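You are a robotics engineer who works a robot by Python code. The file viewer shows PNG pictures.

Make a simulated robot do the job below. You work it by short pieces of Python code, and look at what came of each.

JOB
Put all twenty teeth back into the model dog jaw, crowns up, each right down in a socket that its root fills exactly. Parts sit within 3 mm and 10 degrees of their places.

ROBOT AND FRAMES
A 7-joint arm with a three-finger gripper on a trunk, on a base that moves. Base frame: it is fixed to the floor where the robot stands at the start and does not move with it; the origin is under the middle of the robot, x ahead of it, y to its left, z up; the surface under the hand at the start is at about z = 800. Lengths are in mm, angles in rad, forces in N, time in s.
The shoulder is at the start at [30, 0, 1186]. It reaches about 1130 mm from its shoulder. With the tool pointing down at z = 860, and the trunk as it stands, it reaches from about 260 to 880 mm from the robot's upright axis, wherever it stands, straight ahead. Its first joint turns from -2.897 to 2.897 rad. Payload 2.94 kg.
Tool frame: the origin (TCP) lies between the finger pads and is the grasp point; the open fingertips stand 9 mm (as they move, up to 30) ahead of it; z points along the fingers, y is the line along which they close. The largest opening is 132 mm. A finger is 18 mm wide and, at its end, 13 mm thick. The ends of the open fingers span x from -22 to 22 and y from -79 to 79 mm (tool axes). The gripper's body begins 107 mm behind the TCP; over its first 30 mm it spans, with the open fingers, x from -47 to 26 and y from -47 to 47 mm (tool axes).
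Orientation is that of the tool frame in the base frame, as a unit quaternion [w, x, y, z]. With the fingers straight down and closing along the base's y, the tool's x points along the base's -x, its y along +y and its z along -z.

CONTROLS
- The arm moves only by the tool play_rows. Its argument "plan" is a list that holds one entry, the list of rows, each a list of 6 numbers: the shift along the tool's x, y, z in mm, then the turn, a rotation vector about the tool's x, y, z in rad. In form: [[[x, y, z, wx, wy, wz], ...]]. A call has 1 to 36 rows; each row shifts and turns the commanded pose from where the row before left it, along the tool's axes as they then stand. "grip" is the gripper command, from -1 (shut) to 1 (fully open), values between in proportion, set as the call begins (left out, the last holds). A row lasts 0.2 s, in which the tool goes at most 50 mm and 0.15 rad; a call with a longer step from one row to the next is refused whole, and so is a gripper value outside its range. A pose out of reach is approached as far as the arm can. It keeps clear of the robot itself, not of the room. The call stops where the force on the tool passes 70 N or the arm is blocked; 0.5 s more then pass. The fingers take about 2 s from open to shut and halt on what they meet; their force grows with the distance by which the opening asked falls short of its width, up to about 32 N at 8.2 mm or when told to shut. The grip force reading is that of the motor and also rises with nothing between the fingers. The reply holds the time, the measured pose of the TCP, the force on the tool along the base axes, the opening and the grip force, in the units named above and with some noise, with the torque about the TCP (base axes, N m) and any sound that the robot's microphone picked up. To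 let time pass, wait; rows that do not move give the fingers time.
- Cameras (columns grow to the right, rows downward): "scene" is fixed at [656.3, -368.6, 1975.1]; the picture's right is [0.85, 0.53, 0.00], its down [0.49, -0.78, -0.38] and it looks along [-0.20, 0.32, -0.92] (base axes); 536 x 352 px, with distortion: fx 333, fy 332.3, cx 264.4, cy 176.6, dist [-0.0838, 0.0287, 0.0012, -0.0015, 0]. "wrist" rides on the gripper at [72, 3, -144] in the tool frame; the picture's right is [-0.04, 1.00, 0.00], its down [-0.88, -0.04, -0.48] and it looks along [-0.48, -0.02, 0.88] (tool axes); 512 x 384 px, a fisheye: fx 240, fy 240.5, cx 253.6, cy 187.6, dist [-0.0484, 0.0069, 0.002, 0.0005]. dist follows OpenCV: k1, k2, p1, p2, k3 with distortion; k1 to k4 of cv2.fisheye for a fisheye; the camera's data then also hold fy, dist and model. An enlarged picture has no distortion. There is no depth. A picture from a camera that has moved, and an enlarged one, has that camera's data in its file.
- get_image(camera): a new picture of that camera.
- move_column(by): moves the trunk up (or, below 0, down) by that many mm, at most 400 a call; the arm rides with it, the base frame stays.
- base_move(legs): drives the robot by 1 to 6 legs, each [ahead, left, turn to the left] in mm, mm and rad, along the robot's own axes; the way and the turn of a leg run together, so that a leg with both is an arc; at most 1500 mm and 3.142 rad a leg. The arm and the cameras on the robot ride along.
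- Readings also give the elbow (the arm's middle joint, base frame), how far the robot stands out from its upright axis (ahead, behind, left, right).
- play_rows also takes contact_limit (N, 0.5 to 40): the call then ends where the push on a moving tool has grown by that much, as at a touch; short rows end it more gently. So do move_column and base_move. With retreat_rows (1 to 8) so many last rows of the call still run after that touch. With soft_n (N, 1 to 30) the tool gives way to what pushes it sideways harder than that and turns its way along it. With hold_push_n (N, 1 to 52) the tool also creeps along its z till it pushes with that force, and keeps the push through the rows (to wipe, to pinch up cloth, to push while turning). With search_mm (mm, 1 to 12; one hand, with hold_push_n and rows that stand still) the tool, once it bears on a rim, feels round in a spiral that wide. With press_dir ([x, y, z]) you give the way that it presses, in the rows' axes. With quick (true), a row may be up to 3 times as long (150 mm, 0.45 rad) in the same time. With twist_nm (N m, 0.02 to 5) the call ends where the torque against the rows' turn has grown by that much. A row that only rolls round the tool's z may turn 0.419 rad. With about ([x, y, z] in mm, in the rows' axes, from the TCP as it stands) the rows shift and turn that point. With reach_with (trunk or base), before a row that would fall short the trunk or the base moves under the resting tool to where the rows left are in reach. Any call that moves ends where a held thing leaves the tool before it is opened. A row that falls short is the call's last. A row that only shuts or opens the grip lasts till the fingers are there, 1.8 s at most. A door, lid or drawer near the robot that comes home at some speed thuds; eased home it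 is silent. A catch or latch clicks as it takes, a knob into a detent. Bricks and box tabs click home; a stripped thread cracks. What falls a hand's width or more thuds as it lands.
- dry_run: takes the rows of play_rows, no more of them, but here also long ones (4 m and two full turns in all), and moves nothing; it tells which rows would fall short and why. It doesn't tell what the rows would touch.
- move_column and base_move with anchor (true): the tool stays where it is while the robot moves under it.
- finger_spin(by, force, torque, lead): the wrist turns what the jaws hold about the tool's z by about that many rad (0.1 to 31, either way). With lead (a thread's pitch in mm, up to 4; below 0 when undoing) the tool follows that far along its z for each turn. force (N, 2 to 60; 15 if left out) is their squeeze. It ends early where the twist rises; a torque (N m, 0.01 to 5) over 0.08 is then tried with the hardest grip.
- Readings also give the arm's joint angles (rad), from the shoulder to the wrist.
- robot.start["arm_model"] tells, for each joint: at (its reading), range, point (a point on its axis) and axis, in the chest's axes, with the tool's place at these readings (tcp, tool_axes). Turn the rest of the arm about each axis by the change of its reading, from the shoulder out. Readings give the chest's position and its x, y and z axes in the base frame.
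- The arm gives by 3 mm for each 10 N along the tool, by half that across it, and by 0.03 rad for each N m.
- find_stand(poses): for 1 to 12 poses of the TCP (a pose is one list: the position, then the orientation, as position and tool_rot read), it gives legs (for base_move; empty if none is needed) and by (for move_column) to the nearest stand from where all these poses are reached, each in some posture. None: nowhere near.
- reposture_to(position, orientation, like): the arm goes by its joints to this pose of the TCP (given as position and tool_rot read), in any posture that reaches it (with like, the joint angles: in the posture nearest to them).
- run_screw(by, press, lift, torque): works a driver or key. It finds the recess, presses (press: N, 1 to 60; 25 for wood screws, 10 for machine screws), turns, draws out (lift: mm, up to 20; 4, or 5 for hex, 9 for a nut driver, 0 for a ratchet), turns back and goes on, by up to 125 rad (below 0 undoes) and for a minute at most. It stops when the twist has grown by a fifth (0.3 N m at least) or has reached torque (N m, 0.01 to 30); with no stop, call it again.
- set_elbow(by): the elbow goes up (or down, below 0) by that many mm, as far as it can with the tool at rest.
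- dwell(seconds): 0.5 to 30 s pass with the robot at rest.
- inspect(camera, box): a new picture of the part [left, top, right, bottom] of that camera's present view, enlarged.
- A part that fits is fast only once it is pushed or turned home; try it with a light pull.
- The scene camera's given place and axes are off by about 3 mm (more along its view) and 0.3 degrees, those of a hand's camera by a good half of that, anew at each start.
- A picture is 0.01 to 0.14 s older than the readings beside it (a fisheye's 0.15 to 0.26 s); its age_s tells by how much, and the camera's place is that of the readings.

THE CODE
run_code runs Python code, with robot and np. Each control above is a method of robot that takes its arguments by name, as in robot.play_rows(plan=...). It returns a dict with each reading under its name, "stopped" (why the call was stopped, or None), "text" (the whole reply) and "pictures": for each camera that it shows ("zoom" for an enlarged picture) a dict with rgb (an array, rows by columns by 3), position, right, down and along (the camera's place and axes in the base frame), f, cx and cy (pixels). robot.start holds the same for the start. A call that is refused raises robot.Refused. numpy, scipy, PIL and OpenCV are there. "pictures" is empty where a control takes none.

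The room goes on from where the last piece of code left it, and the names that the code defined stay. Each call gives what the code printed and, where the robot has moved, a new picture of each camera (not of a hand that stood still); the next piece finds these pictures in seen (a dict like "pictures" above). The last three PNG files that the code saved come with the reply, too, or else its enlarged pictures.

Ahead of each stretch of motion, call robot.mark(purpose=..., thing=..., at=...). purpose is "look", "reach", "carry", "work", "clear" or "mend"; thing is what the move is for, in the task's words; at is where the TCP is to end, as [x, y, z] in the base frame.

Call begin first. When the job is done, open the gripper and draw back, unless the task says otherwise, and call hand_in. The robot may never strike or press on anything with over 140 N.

Request:
begin()

```text
The code runs in /workdir/runs/start0.
t: 0.0
position: [502.1, -2.5, 1052.9]
tool_rot: [-0.001, 0.0, 1.0, -0.001]
wrist_force: [0.3, 0.4, -0.2]
ft_torque: [-0.01, -0.02, 0.01]
opening: 132.0
grasp_force: 0.1
joint angles: [0.007, 0.037, 0.442, 1.885, 0.0, 0.777, -0.007]
elbow: [182.1, -0.7, 1589.8]
trunk travel left (down, up): [-250.0, 290.0]
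robot x, y, heading: [-1.2, 0.2, 0.0]
stands out: [554.0, 270.0, 276.0, 270.0]
chest position: [4.3, 2.1, 1185.1]
chest axes: [[1.0, 0.0, -0.0037], [0.0, 1.0, -0.0009], [0.0037, 0.0009, 1.0]]
at 0 s; pictures: scene, wrist
```

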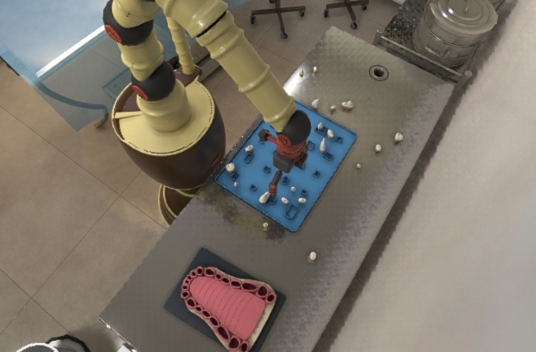

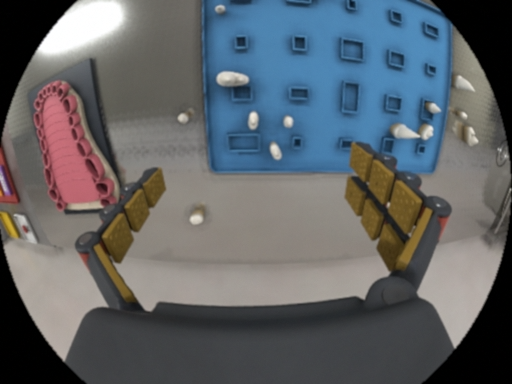

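```python
import numpy as np, cv2, json
from PIL import Image
print(robot.start.keys())
for k,v in robot.start.items():
    if k not in('pictures',): print(k, v)
for c,p in robot.start['pictures'].items():
    print(c,{k:(v if k!='rgb' else v.shape) for k,v in p.items()})
r=robot.inspect(camera='scene',box=[160,235,300,352])
r2=robot.inspect(camera='scene',box=[205,105,365,245])
r3=robot.inspect(camera='scene',box=[280,50,420,180])
for rr in (r,r2,r3):
  print(rr.keys())
  for c,p in rr['pictures'].items():
    print(c,{k:(v if k!='rgb' else v.shape) for k,v in p.items()})
```

```text
dict_keys(['stopped', 'text', 't', 'position', 'tool_rot', 'wrist_force', 'ft_torque', 'opening', 'grasp_force', 'joint angles', 'elbow', 'trunk travel left (down, up)', 'robot x, y, heading', 'stands out', 'chest position', 'chest axes', 'pictures', 'arm_model'])
stopped None
text t: 0.0
position: [502.1, -2.5, 1052.9]
tool_rot: [-0.001, 0.0, 1.0, -0.001]
wrist_force: [0.3, 0.4, -0.2]
ft_torque: [-0.01, -0.02, 0.01]
opening: 132.0
grasp_force: 0.1
joint angles: [0.007, 0.037, 0.442, 1.885, 0.0, 0.777, -0.007]
elbow: [182.1, -0.7, 1589.8]
trunk travel left (down, up): [-250.0, 290.0]
robot x, y, heading: [-1.2, 0.2, 0.0]
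stands out: [554.0, 270.0, 276.0, 270.0]
chest position: [4.3, 2.1, 1185.1]
chest axes: [[1.0, 0.0, -0.0037], [0.0, 1.0, -0.0009], [0.0037, 0.0009, 1.0]]
t 0.0
position [502.1, -2.5, 1052.9]
tool_rot [-0.001, 0.0, 1.0, -0.001]
wrist_force [0.3, 0.4, -0.2]
ft_torque [-0.01, -0.02, 0.01]
opening 132.0
grasp_force 0.1
joint angles [0.007, 0.037, 0.442, 1.885, 0.0, 0.777, -0.007]
elbow [182.1, -0.7, 1589.8]
trunk travel left (down, up) [-250.0, 290.0]
robot x, y, heading [-1.2, 0.2, 0.0]
stands out [554.0, 270.0, 276.0, 270.0]
chest position [4.3, 2.1, 1185.1]
chest axes [[1.0, 0.0, -0.0037], [0.0, 1.0, -0.0009], [0.0037, 0.0009, 1.0]]
arm_model {'at': [0.00698, 0.03613, 0.44192, 1.88461, 0.0, 0.77615, -0.00698], 'range': [[-2.86234, 2.86234], [-1.46608, 2.05949], [-0.45379, 1.65806], [0.03491, 2.56563], [-2.86234, 2.86234], [-2.00713, 2.00713], [-3.00197, 3.00197]], 'point': [[26.3, -0.9, -176.8], [25.6, -1.1, 1.2], [32.9, -1.4, 224.7], [172.0, -2.5, 404.6], [294.6, -3.3, 340.2], [492.5, -4.5, 141.2], [493.0, -4.4, 71.2]], 'axis': [[0.0037, 0.0009, -1.0], [0.007, 1.0, 0.0009], [0.007, 1.0, 0.0009], [0.007, 1.0, 0.0009], [0.7051, -0.0042, -0.7091], [0.007, 1.0, 0.0009], [0.0064, 0.0009, -1.0]], 'slides': [False, False, False, False, False, False, False], 'tcp': [494.3, -4.2, -126.8], 'tool_axes': [[-1.0, 0.0, -0.0064], [0.0, 1.0, 0.0009], [0.0064, 0.0009, -1.0]]}
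scene {'position': array([ 656.3, -368.6, 1975.1]), 'right': array([0.8453, 0.5343, 0.    ]), 'down': array([ 0.4941, -0.7817, -0.3805]), 'along': array([-0.2033,  0.3216, -0.9248]), 'f': 333.0, 'cx': 264.4, 'cy': 176.6, 'fy': 332.3, 'dist': array([-0.0838,  0.0287,  0.0012, -0.0015,  0.    ]), 'model': 'radial', 'age_s': 0.076, 'rgb': (352, 536, 3)}
wrist {'position': array([ 430.7,    2. , 1197.4]), 'right': array([ 0.0446,  0.999 , -0.0014]), 'down': array([ 0.8789, -0.0385,  0.4754]), 'along': array([ 0.4749, -0.0225, -0.8797]), 'f': 240.0, 'cx': 253.6, 'cy': 187.6, 'fy': 240.5, 'dist': array([-0.0484,  0.0069,  0.002 ,  0.0005]), 'model': 'fisheye', 'age_s': 0.228, 'rgb': (384, 512, 3)}
dict_keys(['stopped', 'text', '2.88 times; it has an f, cx and cy of its own', 'pictures'])
zoom {'position': array([ 656.3, -368.6, 1975.1]), 'right': array([0.8453, 0.5343, 0.    ]), 'down': array([ 0.4941, -0.7817, -0.3805]), 'along': array([-0.2033,  0.3216, -0.9248]), 'f': 959.8, 'cx': 369.4, 'cy': -169.1, 'age_s': 0.076, 'rgb': (351, 536, 3)}
dict_keys(['stopped', 'text', '2.47 times; it has an f, cx and cy of its own', 'pictures'])
zoom {'position': array([ 656.3, -368.6, 1975.1]), 'right': array([0.8453, 0.5343, 0.    ]), 'down': array([ 0.4941, -0.7817, -0.3805]), 'along': array([-0.2033,  0.3216, -0.9248]), 'f': 823.0, 'cx': 215.7, 'cy': 179.7, 'age_s': 0.076, 'rgb': (351, 536, 3)}
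dict_keys(['stopped', 'text', '2.61 times; it has an f, cx and cy of its own', 'pictures'])
zoom {'position': array([ 656.3, -368.6, 1975.1]), 'right': array([0.8453, 0.5343, 0.    ]), 'down': array([ 0.4941, -0.7817, -0.3805]), 'along': array([-0.2033,  0.3216, -0.9248]), 'f': 869.6, 'cx': 37.8, 'cy': 342.1, 'age_s': 0.076, 'rgb': (351, 536, 3)}
at 0 s; pictures: 002_zoom.png, 003_zoom.png, 004_zoom.png
```

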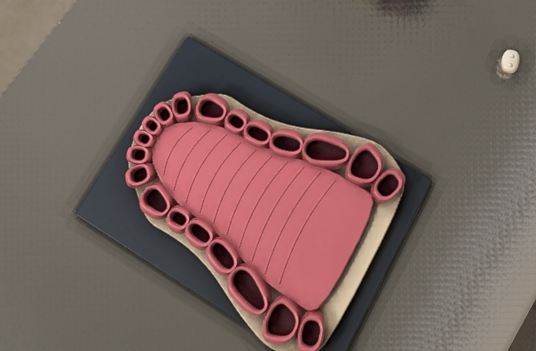

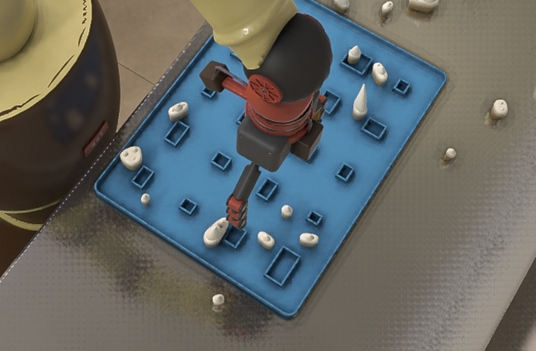

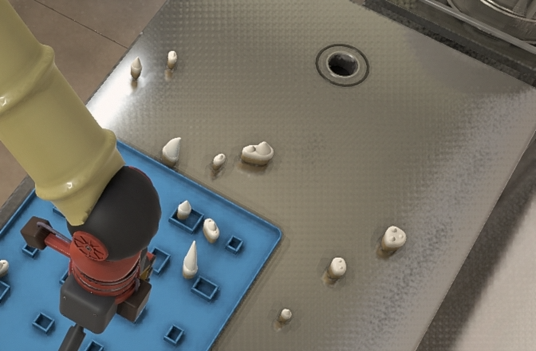

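```python
import os, pickle
def proj(p,P):
    P=np.asarray(P,float); d=P-p['position']
    x=d@p['right']; y=d@p['down']; z=d@p['along']
    a=x/z; b=y/z
    m=p.get('model')
    if m=='fisheye':
        r=np.hypot(x,y); th=np.arctan2(r,z); k=p['dist']
        td=th*(1+k[0]*th**2+k[1]*th**4+k[2]*th**6+k[3]*th**8)
        s=td/np.maximum(r,1e-9); a=x*s; b=y*s
    elif m=='radial':
        k1,k2,p1,p2,k3=p['dist']; r2=a*a+b*b; g=1+k1*r2+k2*r2*r2+k3*r2**3
        a,b=a*g+2*p1*a*b+p2*(r2+2*a*a), b*g+p1*(r2+2*b*b)+2*p2*a*b
    return np.stack([p['f']*a+p['cx'],p.get('fy',p['f'])*b+p['cy']],-1)
def ray(p,uv):
    uv=np.asarray(uv,float); sh=uv.shape; u=uv.reshape(-1,1,2)
    K=np.array([[p['f'],0,p['cx']],[0,p.get('fy',p['f']),p['cy']],[0,0,1]])
    m=p.get('model')
    if m=='fisheye': n=cv2.fisheye.undistortPoints(u,K,np.array(p['dist'],float))
    elif m=='radial': n=cv2.undistortPoints(u,K,np.array(p['dist'],float))
    else: n=cv2.undistortPoints(u,K,None)
    n=n.reshape(-1,2)
    d=n[:,:1]*p['right']+n[:,1:]*p['down']+p['along']
    d/=np.linalg.norm(d,axis=1,keepdims=True)
    return d.reshape(sh[:-1]+(3,))
def onz(p,uv,z):
    d=ray(p,uv); t=(z-p['position'][2])/d[...,2]
    return p['position']+d*t[...,None]
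def zoom(cam,box):
    return robot.inspect(camera=cam,box=[float(b) for b in box])['pictures']['zoom']
def save(name,im): Image.fromarray(np.clip(im,0,255).astype(np.uint8)).save(name)
S0=robot.start['pictures']['scene']; W0=robot.start['pictures']['wrist']
z=zoom('scene',[180,260,260,312]); print({k:(v if k!='rgb' else v.shape) for k,v in z.items()})
z=zoom('wrist',[20,70,130,215]); print({k:(v if k!='rgb' else v.shape) for k,v in z.items()})
z=zoom('wrist',[210,60,310,170]); print({k:(v if k!='rgb' else v.shape) for k,v in z.items()})
print(onz(S0,[[185,275],[280,295],[240,352],[312,258],[398,138],[300,72]],800))
```

```text
{'position': array([ 656.3, -368.6, 1975.1]), 'right': array([0.8453, 0.5343, 0.    ]), 'down': array([ 0.4941, -0.7817, -0.3805]), 'along': array([-0.2033,  0.3216, -0.9248]), 'f': 2165.6, 'cx': 560.9, 'cy': -545.7, 'age_s': 0.076, 'rgb': (351, 536, 3)}
{'position': array([ 430.7,    2. , 1197.4]), 'right': array([ 0.0446,  0.999 , -0.0014]), 'down': array([ 0.8789, -0.0385,  0.4754]), 'along': array([ 0.4749, -0.0225, -0.8797]), 'f': 219.4, 'cx': 470.3, 'cy': 470.3, 'age_s': 0.228, 'rgb': (512, 512, 3)}
{'position': array([ 430.7,    2. , 1197.4]), 'right': array([ 0.0446,  0.999 , -0.0014]), 'down': array([ 0.8789, -0.0385,  0.4754]), 'along': array([ 0.4749, -0.0225, -0.8797]), 'f': 951.0, 'cx': 225.5, 'cy': 581.6, 'age_s': 0.228, 'rgb': (512, 512, 3)}
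[[ 363.23813239 -414.6991768   800.        ]
 [ 672.43396781 -295.7398602   800.        ]
 [ 656.28382413 -513.39525875  800.        ]
 [ 702.67330181 -131.0807553   800.        ]
 [ 767.22924563  475.44261994  800.        ]
 [ 262.93124337  549.70173088  800.        ]]
at 0 s; pictures: 005_zoom.png, 006_zoom.png, 007_zoom.png
```

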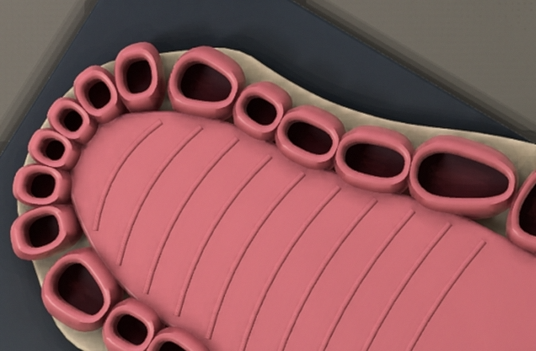

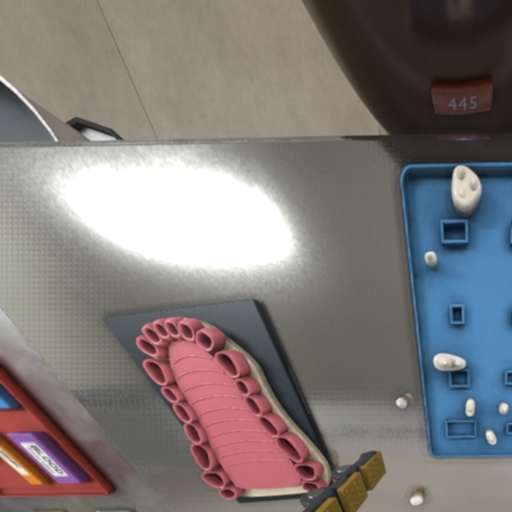

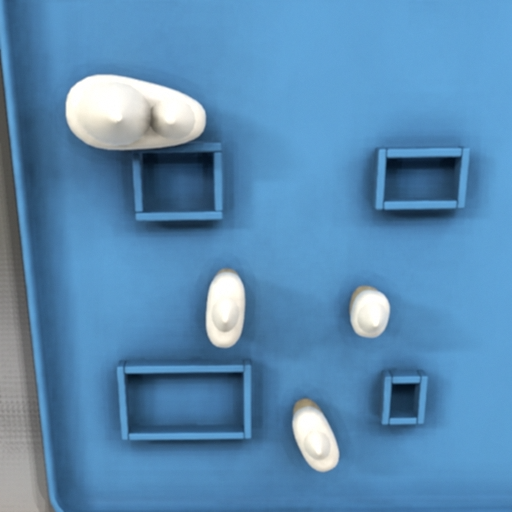

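```python
def remap_to(p,dst_rays):
    d=dst_rays
    P=p['position']+d*1000
    uv=proj(p,P).astype(np.float32)
    h,w=p['rgb'].shape[:2]
    ok=(uv[...,0]>=1)&(uv[...,0]<=w-2)&(uv[...,1]>=1)&(uv[...,1]<=h-2)&((d@p['along'])>0)
    im=cv2.remap(p['rgb'],uv[...,0],uv[...,1],cv2.INTER_CUBIC)
    wt=np.minimum(np.minimum(uv[...,0],w-1-uv[...,0]),np.minimum(uv[...,1],h-1-uv[...,1]))
    wt=np.where(ok,np.clip(wt,0,25)+1e-3,0)
    return im,wt
tiles=[]
for x0 in range(150,430,70):
    for y0 in range(50,352,45):
        y1=min(y0+56,352); y0_=y1-56
        tiles.append(zoom('scene',[x0,y0_,x0+85,y1]))
print(len(tiles),tiles[0]['f'])
def mosaic(tiles,f,u0,v0,w,h):
    p=dict(tiles[0]); p={k:p[k] for k in('position','right','down','along')}
    p.update(f=f,cx=-u0,cy=-v0)
    acc=np.zeros((h,w,3)); W=np.zeros((h,w))
    for t in tiles:
        s=t['f']/f
        M=np.array([[s,0,t['cx']+s*u0],[0,s,t['cy']+s*v0]])
        hh,ww=t['rgb'].shape[:2]
        wy=np.minimum(np.arange(hh),np.arange(hh)[::-1]); wx=np.minimum(np.arange(ww),np.arange(ww)[::-1])
        wt=np.clip(np.minimum(wy[:,None],wx[None,:])-1,0,20).astype(np.float32)
        fl=cv2.INTER_CUBIC|cv2.WARP_INVERSE_MAP
        im=cv2.warpAffine(t['rgb'],M,(w,h),flags=fl,borderMode=cv2.BORDER_REPLICATE); wt=cv2.warpAffine(wt,M,(w,h),flags=cv2.INTER_LINEAR|cv2.WARP_INVERSE_MAP)
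        acc+=im*wt[...,None]; W+=wt
    p['rgb']=(acc/np.maximum(W,1e-6)[...,None]).astype(np.uint8)
    return p
SM=mosaic(tiles,2100,-760,-860,1950,2050)
save('sm.png',SM['rgb'])
print(os.getcwd())
```

```text
28 1996.0
/workdir/runs/start0
at 0 s; pictures: none, as the robot has not moved
```

View /workdir/runs/start0/sm.png

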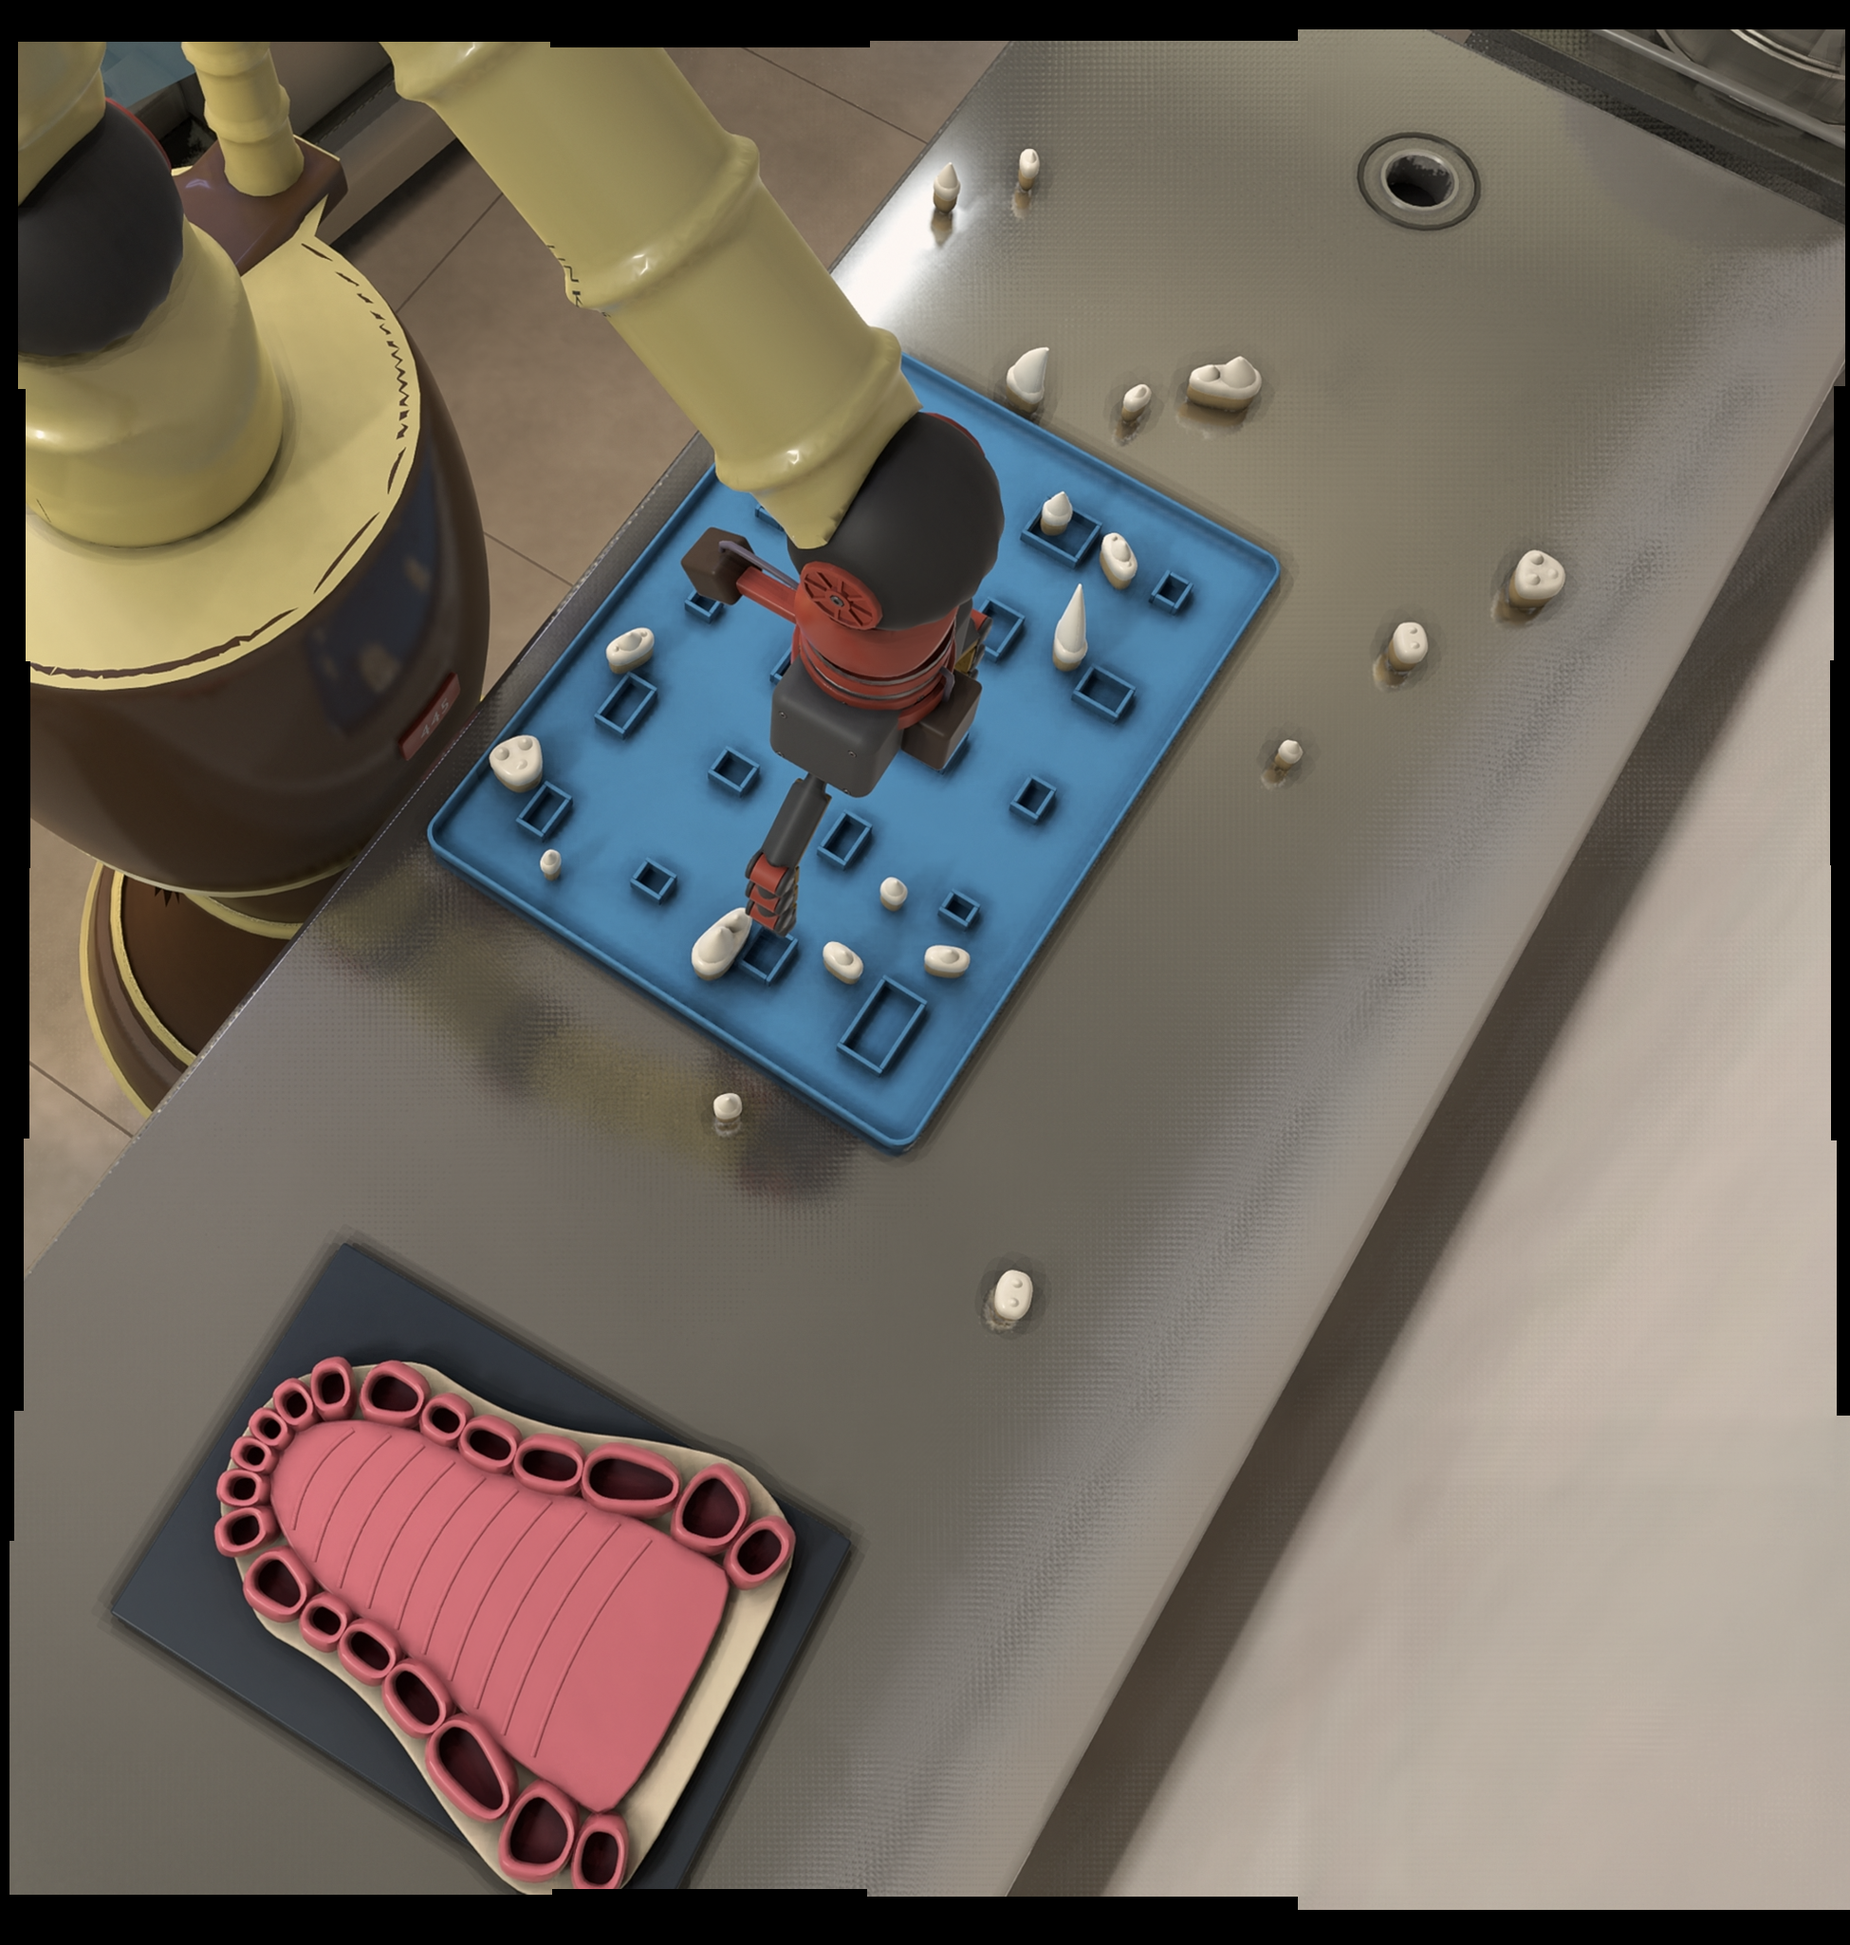

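```python
sc=1950/1876
tp=np.array([(960,190),(1043,170),(1043,385),(1152,405),(1240,390),(1072,520),(1135,565),(1085,650),(640,658),(524,770),(558,875),(730,958),(853,973),(905,905),(960,973),(738,1122),(1027,1312),(1307,765),(1428,653),(1558,585)])*sc
T0=onz(SM,tp,820)
print(T0.round(0))
def zoom_at(cam,base,P,half):
    uv=proj(base,P)
    h,w=base['rgb'].shape[:2]
    hx=half; hy=half if cam=='wrist' else half*h/w
    b=[uv[0]-hx,uv[1]-hy,uv[0]+hx,uv[1]+hy]
    b=[max(0,b[0]),max(0,b[1]),min(w,b[2]),min(h,b[3])]
    return zoom(cam,b)
print(proj(W0,T0).round(0))
def view(p,P,size,n=240,up=None):
    # virtual camera looking straight at P
    a=P-p['position']; D=np.linalg.norm(a); a=a/D
    u=np.array([0,0,1.]) if up is None else np.array(up,float)
    r=np.cross(a,u); r/=np.linalg.norm(r); d=np.cross(a,r)
    f=n*D/size
    q=dict(position=p['position'],right=r,down=d,along=a,f=f,cx=(n-1)/2,cy=(n-1)/2)
    gx,gy=np.meshgrid(np.arange(n),np.arange(n))
    R=((gx-q['cx'])/f)[...,None]*r+((gy-q['cy'])/f)[...,None]*d+a
    q['rgb'],_=remap_to(p,R)
    return q
def sheet(ims,nc,labels=None):
    h,w=ims[0].shape[:2]; nr=-(-len(ims)//nc)
    o=np.zeros((nr*h,nc*w,3),np.uint8)
    for i,im in enumerate(ims):
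        im=np.ascontiguousarray(im).copy()
        cv2.putText(im,str(labels[i] if labels is not None else i),(4,18),cv2.FONT_HERSHEY_SIMPLEX,0.6,(255,255,0),2)
        o[i//nc*h:(i//nc+1)*h,i%nc*w:(i%nc+1)*w]=im
    return o
WZ0=[];SZ0=[]
for i,P in enumerate(T0):
    try: WZ0.append(zoom_at('wrist',W0,P,30))
    except Exception as e: print(i,e); WZ0.append(None)
    SZ0.append(zoom_at('scene',S0,P,40))
print([None if z is None else round(z['f']) for z in WZ0])
save('a.png',sheet([view(z,P,80,300)['rgb'] if z is not None else np.zeros((300,300,3),np.uint8) for z,P in zip(WZ0,T0)],5))
save('b.png',sheet([view(z,P,80,300)['rgb'] for z,P in zip(SZ0,T0)],5))
```

```text
[[ 278.  534.  820.]
 [ 319.  581.  820.]
 [ 408.  421.  820.]
 [ 478.  446.  820.]
 [ 523.  489.  820.]
 [ 475.  338.  820.]
 [ 526.  331.  820.]
 [ 528.  258.  820.]
 [ 290.  101.  820.]
 [ 272.   -3.  820.]
 [ 330.  -50.  820.]
 [ 447.  -39.  820.]
 [ 515.   -8.  820.]
 [ 519.   46.  820.]
 [ 569.   27.  820.]
 [ 505. -122.  820.]
 [ 701. -127.  820.]
 [ 685.  261.  820.]
 [ 715.  374.  820.]
 [ 766.  464.  820.]]
[[484.  41.]
 [493.  62.]
 [456.  83.]
 [459. 116.]
 [466. 137.]
 [428. 108.]
 [422. 133.]
 [395. 132.]
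 [313.  -9.]
 [246. -20.]
 [217.  13.]
 [228.  82.]
 [250. 122.]
 [284. 123.]
 [272. 152.]
 [181. 121.]
 [195. 219.]
 [382. 204.]
 [417. 212.]
 [435. 225.]]
[378, 340, 295, 542, 544, 762, 895, 1130, 1332, 1530, 1352, 1527, 1844, 1796, 1910, 1635, 1822, 1364, 1037, 841]
at 0 s; pictures: a.png, b.png
```

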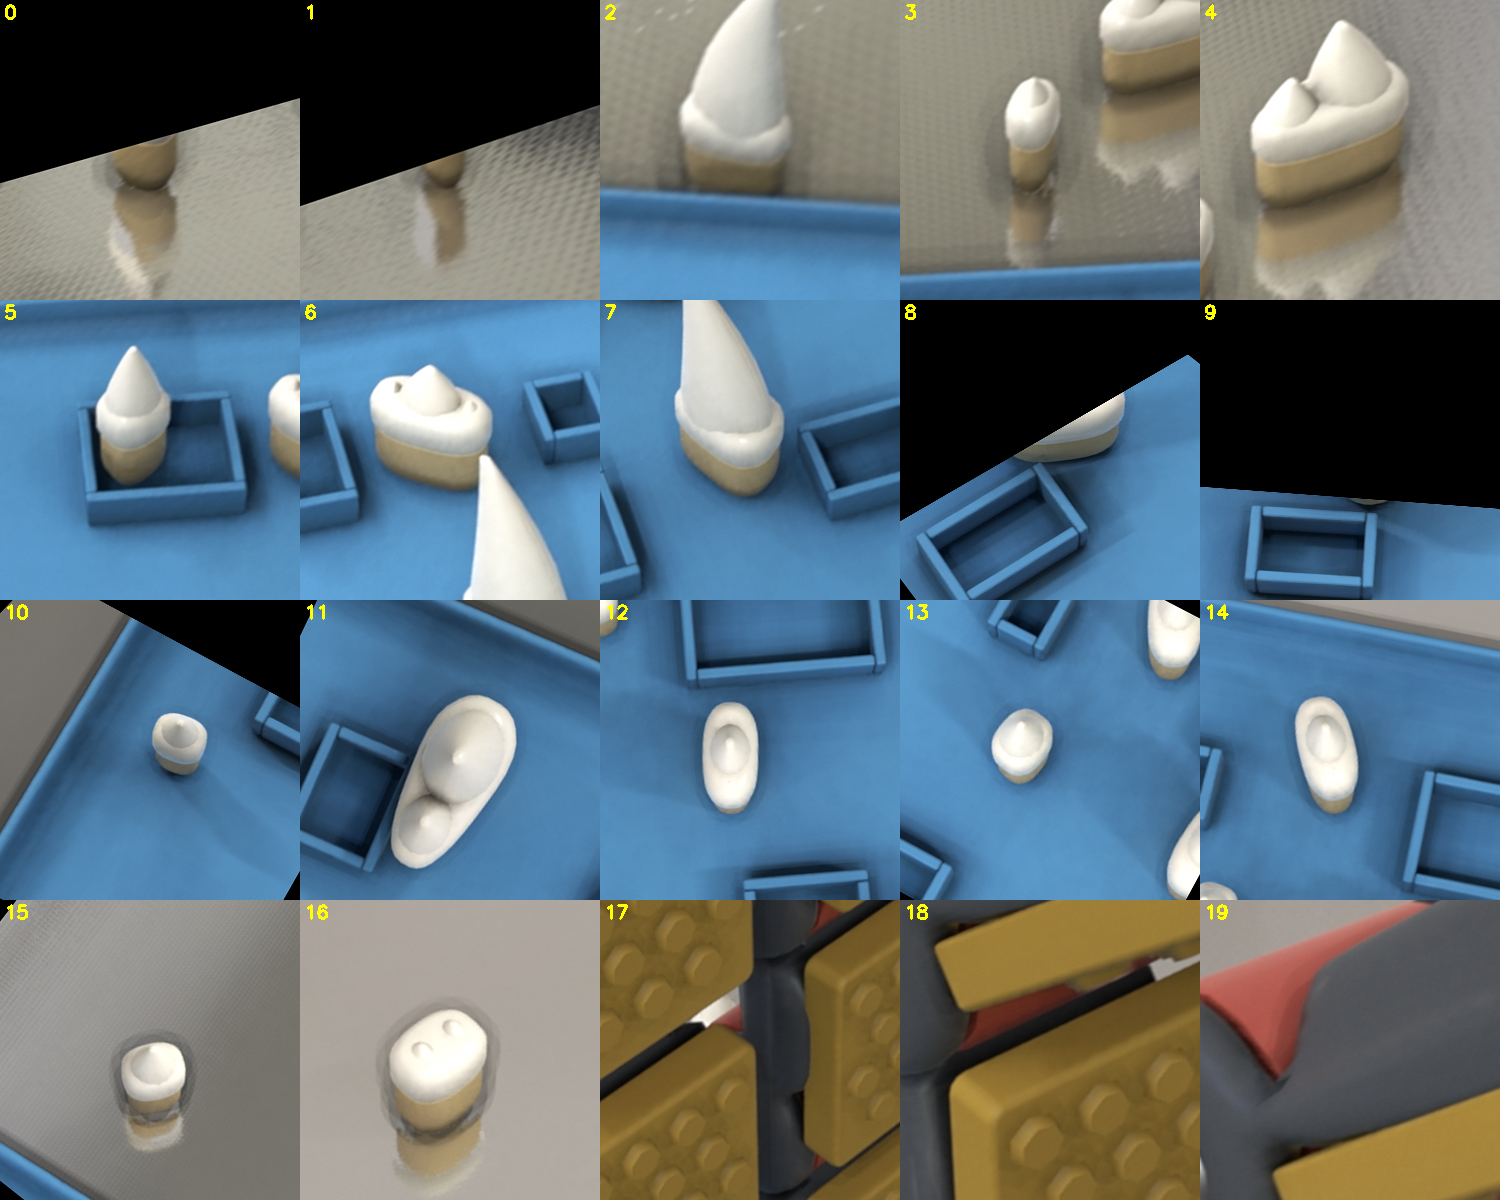

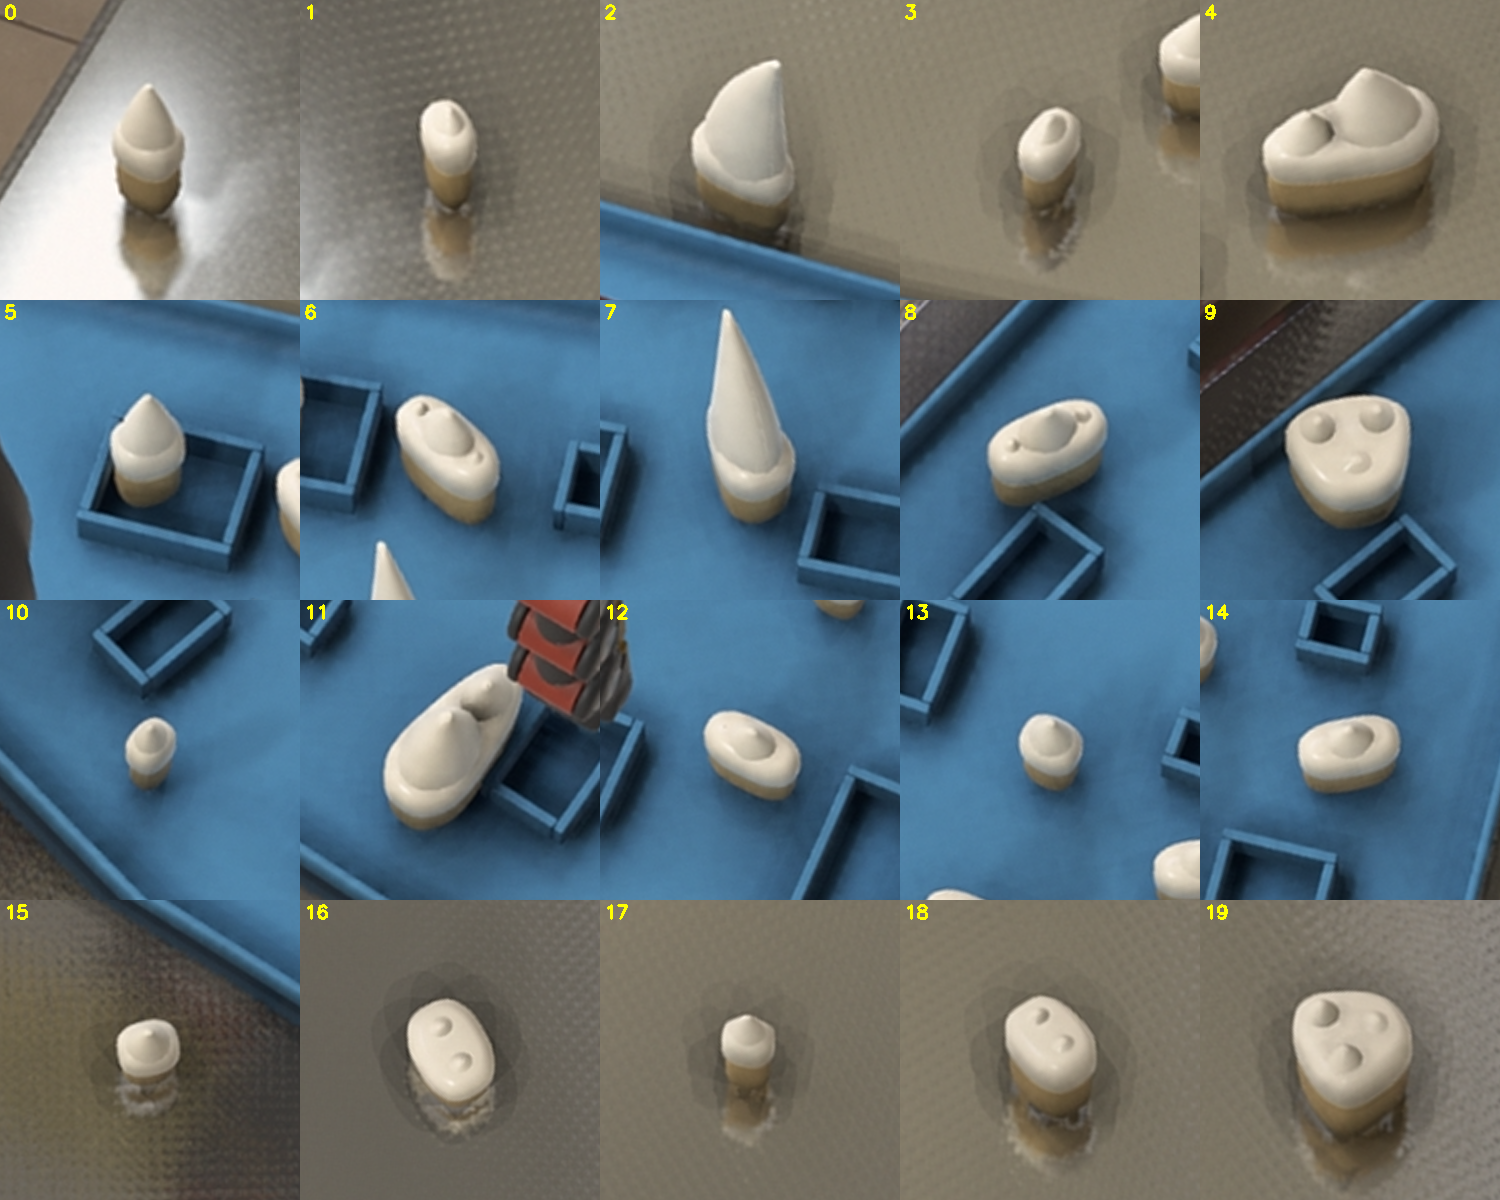

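```python
def ortho(ps,x0,x1,y0,y1,z,res):
    # image: up = +x ... right = -y  (seen from above)
    xs=np.arange(x1,x0,-res); ys=np.arange(y1,y0,-res)
    X,Y=np.meshgrid(xs,ys,indexing='ij')
    P=np.stack([X,Y,np.full_like(X,z)],-1)
    if isinstance(ps,dict): ps=[ps]
    acc=0;W=0
    for p in ps:
        im,wt=remap_to(p,(P-p['position'])/1000)
        wt=wt*(p['f']/1000)**4
        acc=acc+im*wt[...,None]; W=W+wt
    return (acc/np.maximum(W,1e-9)[...,None]).astype(np.uint8)
JW0=[]
for x in (400,470,540,610,660):
    for y in(-470,-400,-330):
        JW0.append(zoom_at('wrist',W0,np.array([x,y,835.]),22))
print([round(z['f']) for z in JW0])
a=ortho(tiles,350,690,-540,-270,835,0.25); b=ortho(JW0,350,690,-540,-270,835,0.25)
save('a.png',a); save('b.png',b)
```

```text
[288, 732, 906, 761, 925, 1138, 936, 1130, 1373, 1104, 1324, 1589, 1146, 1364, 1626]
at 0 s; pictures: a.png, b.png
```

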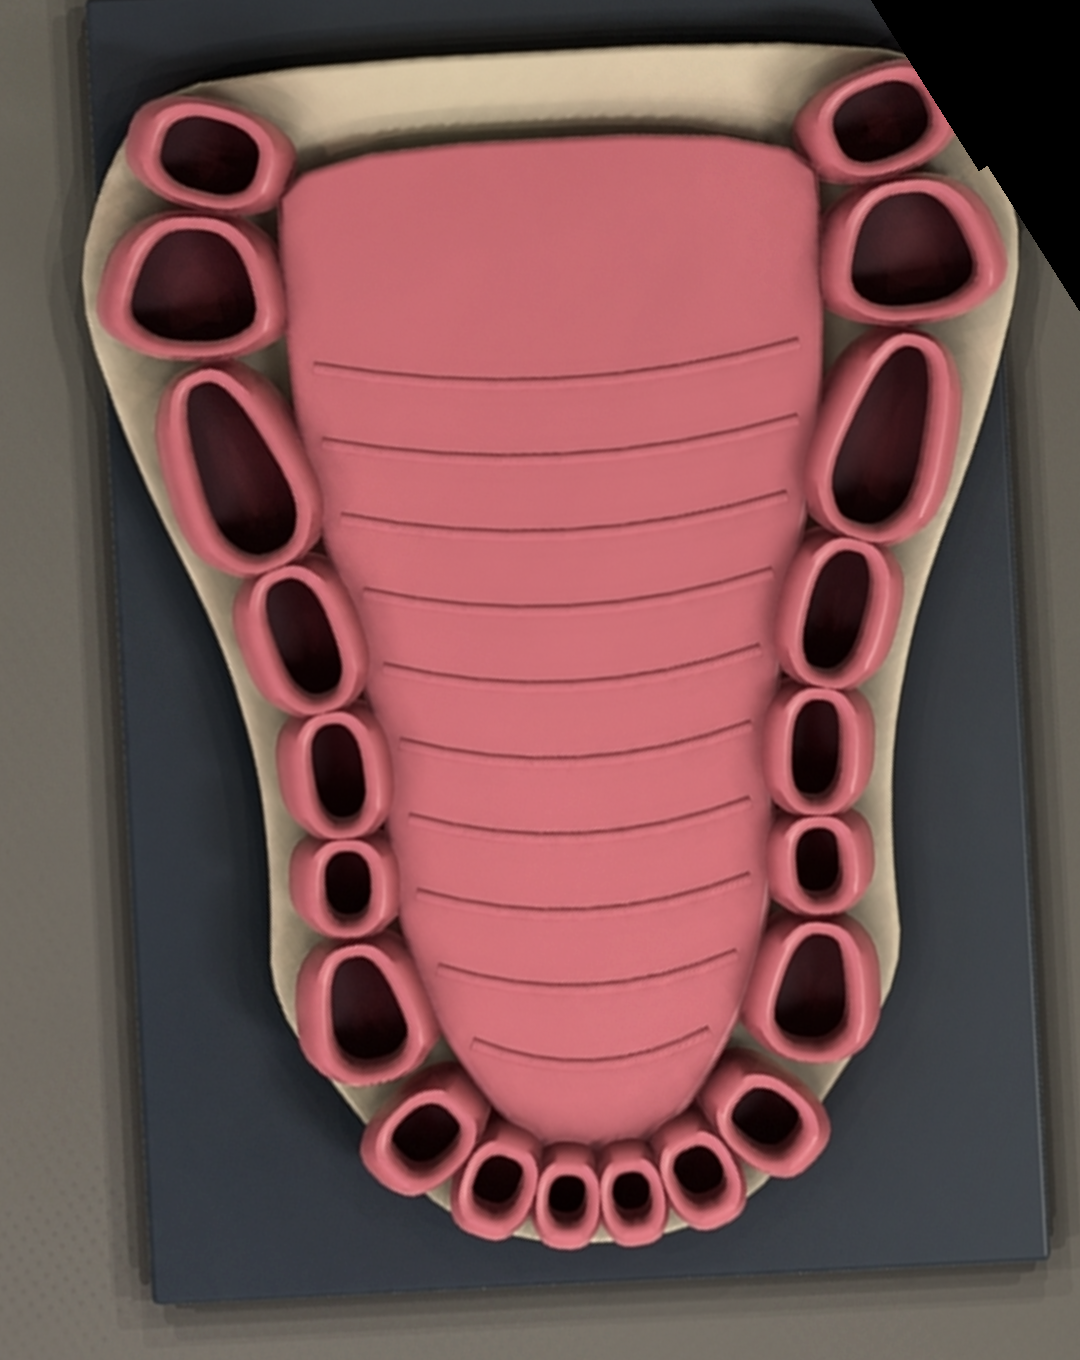

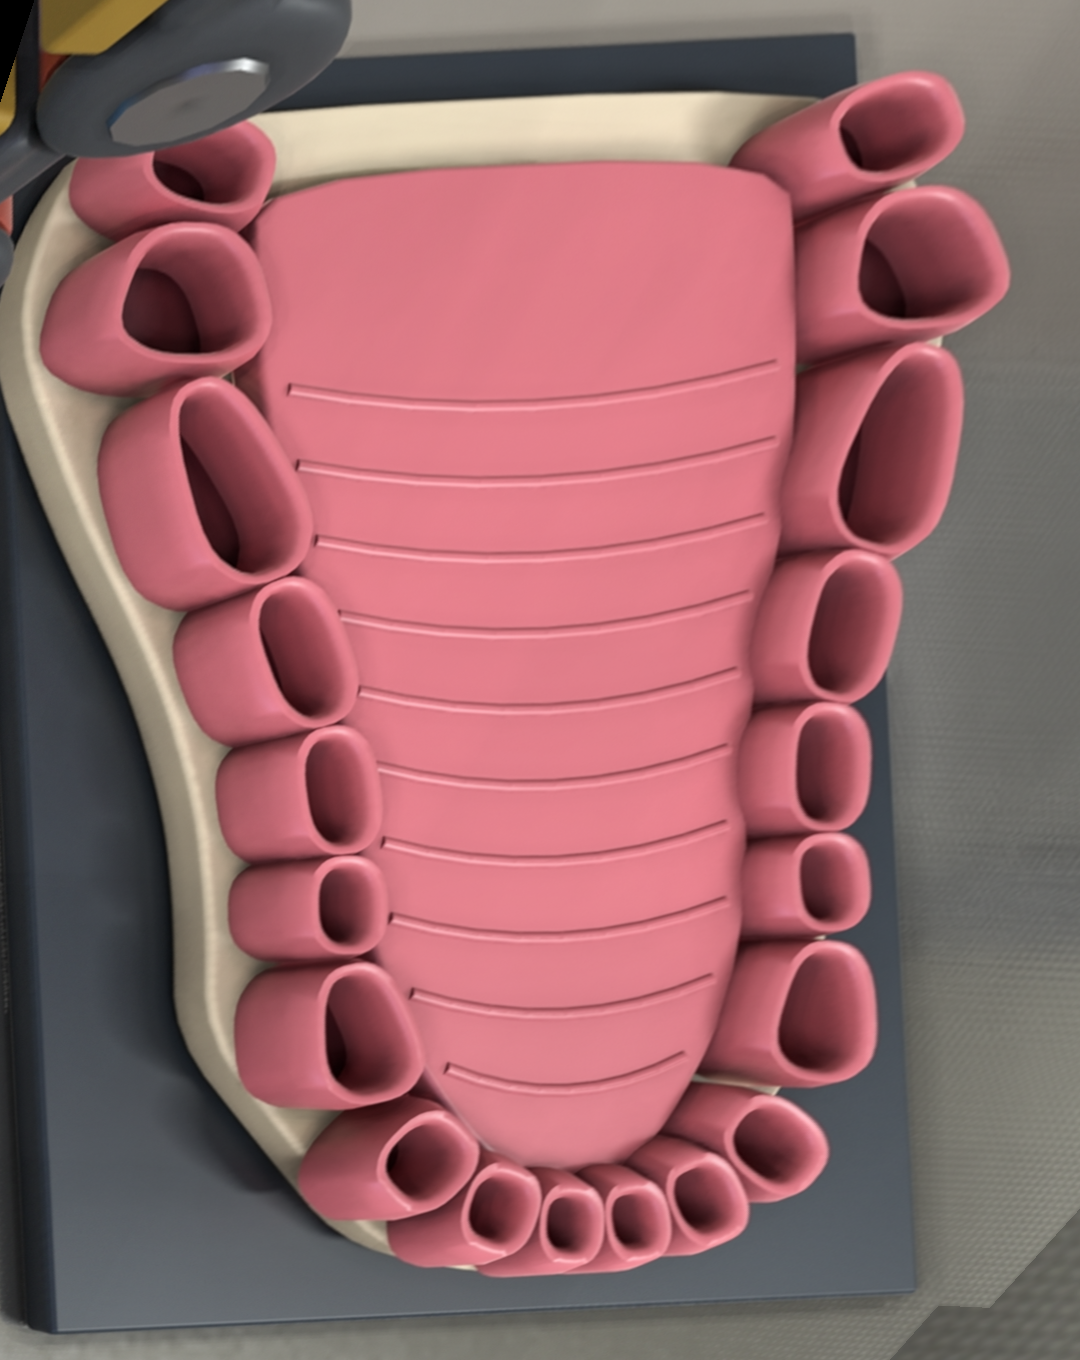

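```python
import time
names=['I1','I2','I3','C','P1','P2','P3','P4','M1','M2']
Lp=[(566,1200),(497,1185),(424,1138),(367,1010),(347,886),(338,773),(303,638),(241,465),(194,282),(209,155)]
Rp=[(631,1197),(700,1176),(768,1122),(812,990),(819,862),(817,749),(838,612),(883,438),(913,246),(882,122)]
SK={}
for n,l,r in zip(names,Lp,Rp):
    SK[n+'L']=np.array([690-l[1]*.25,-270-l[0]*.25,835]); SK[n+'R']=np.array([690-r[1]*.25,-270-r[0]*.25,835])
SS={}
for k,P in SK.items():
    zs=[zoom_at('scene',S0,P+np.r_[np.random.randn(2)*2,0],30) for _ in range(3)]
    SS[k]=zs
def sockview(ps,P,half=20,res=0.1):
    return ortho(ps,P[0]-half,P[0]+half,P[1]-half,P[1]+half,P[2],res)
ks=[n+s for s in 'LR' for n in names[:5]]
save('a.png',sheet([sockview(SS[k],SK[k],18,0.1)[:360,:360] for k in ks],5,ks))
ks=[n+s for s in 'LR' for n in names[5:]]
save('b.png',sheet([sockview(SS[k],SK[k],30,1/6)[:360,:360] for k in ks],5,ks))
z1=zoom('wrist',[80,150,190,260]); z2=zoom('wrist',[330,135,460,265])
save('c.png',np.hstack([z1['rgb'],z2['rgb']]))
for _ in range(4):
    r=robot.get_image(camera='wrist'); print(r['text'], r['pictures']['wrist']['position'],r['pictures']['wrist']['along'])
```

```text
taken [ 430.7    2.  1197.4] [ 0.4749 -0.0225 -0.8797]
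taken [ 430.7    2.  1197.4] [ 0.4749 -0.0225 -0.8797]
taken [ 430.7    2.  1197.4] [ 0.4749 -0.0225 -0.8797]
taken [ 430.7    2.  1197.4] [ 0.4749 -0.0225 -0.8797]
at 0 s; pictures: a.png, b.png, c.png
```

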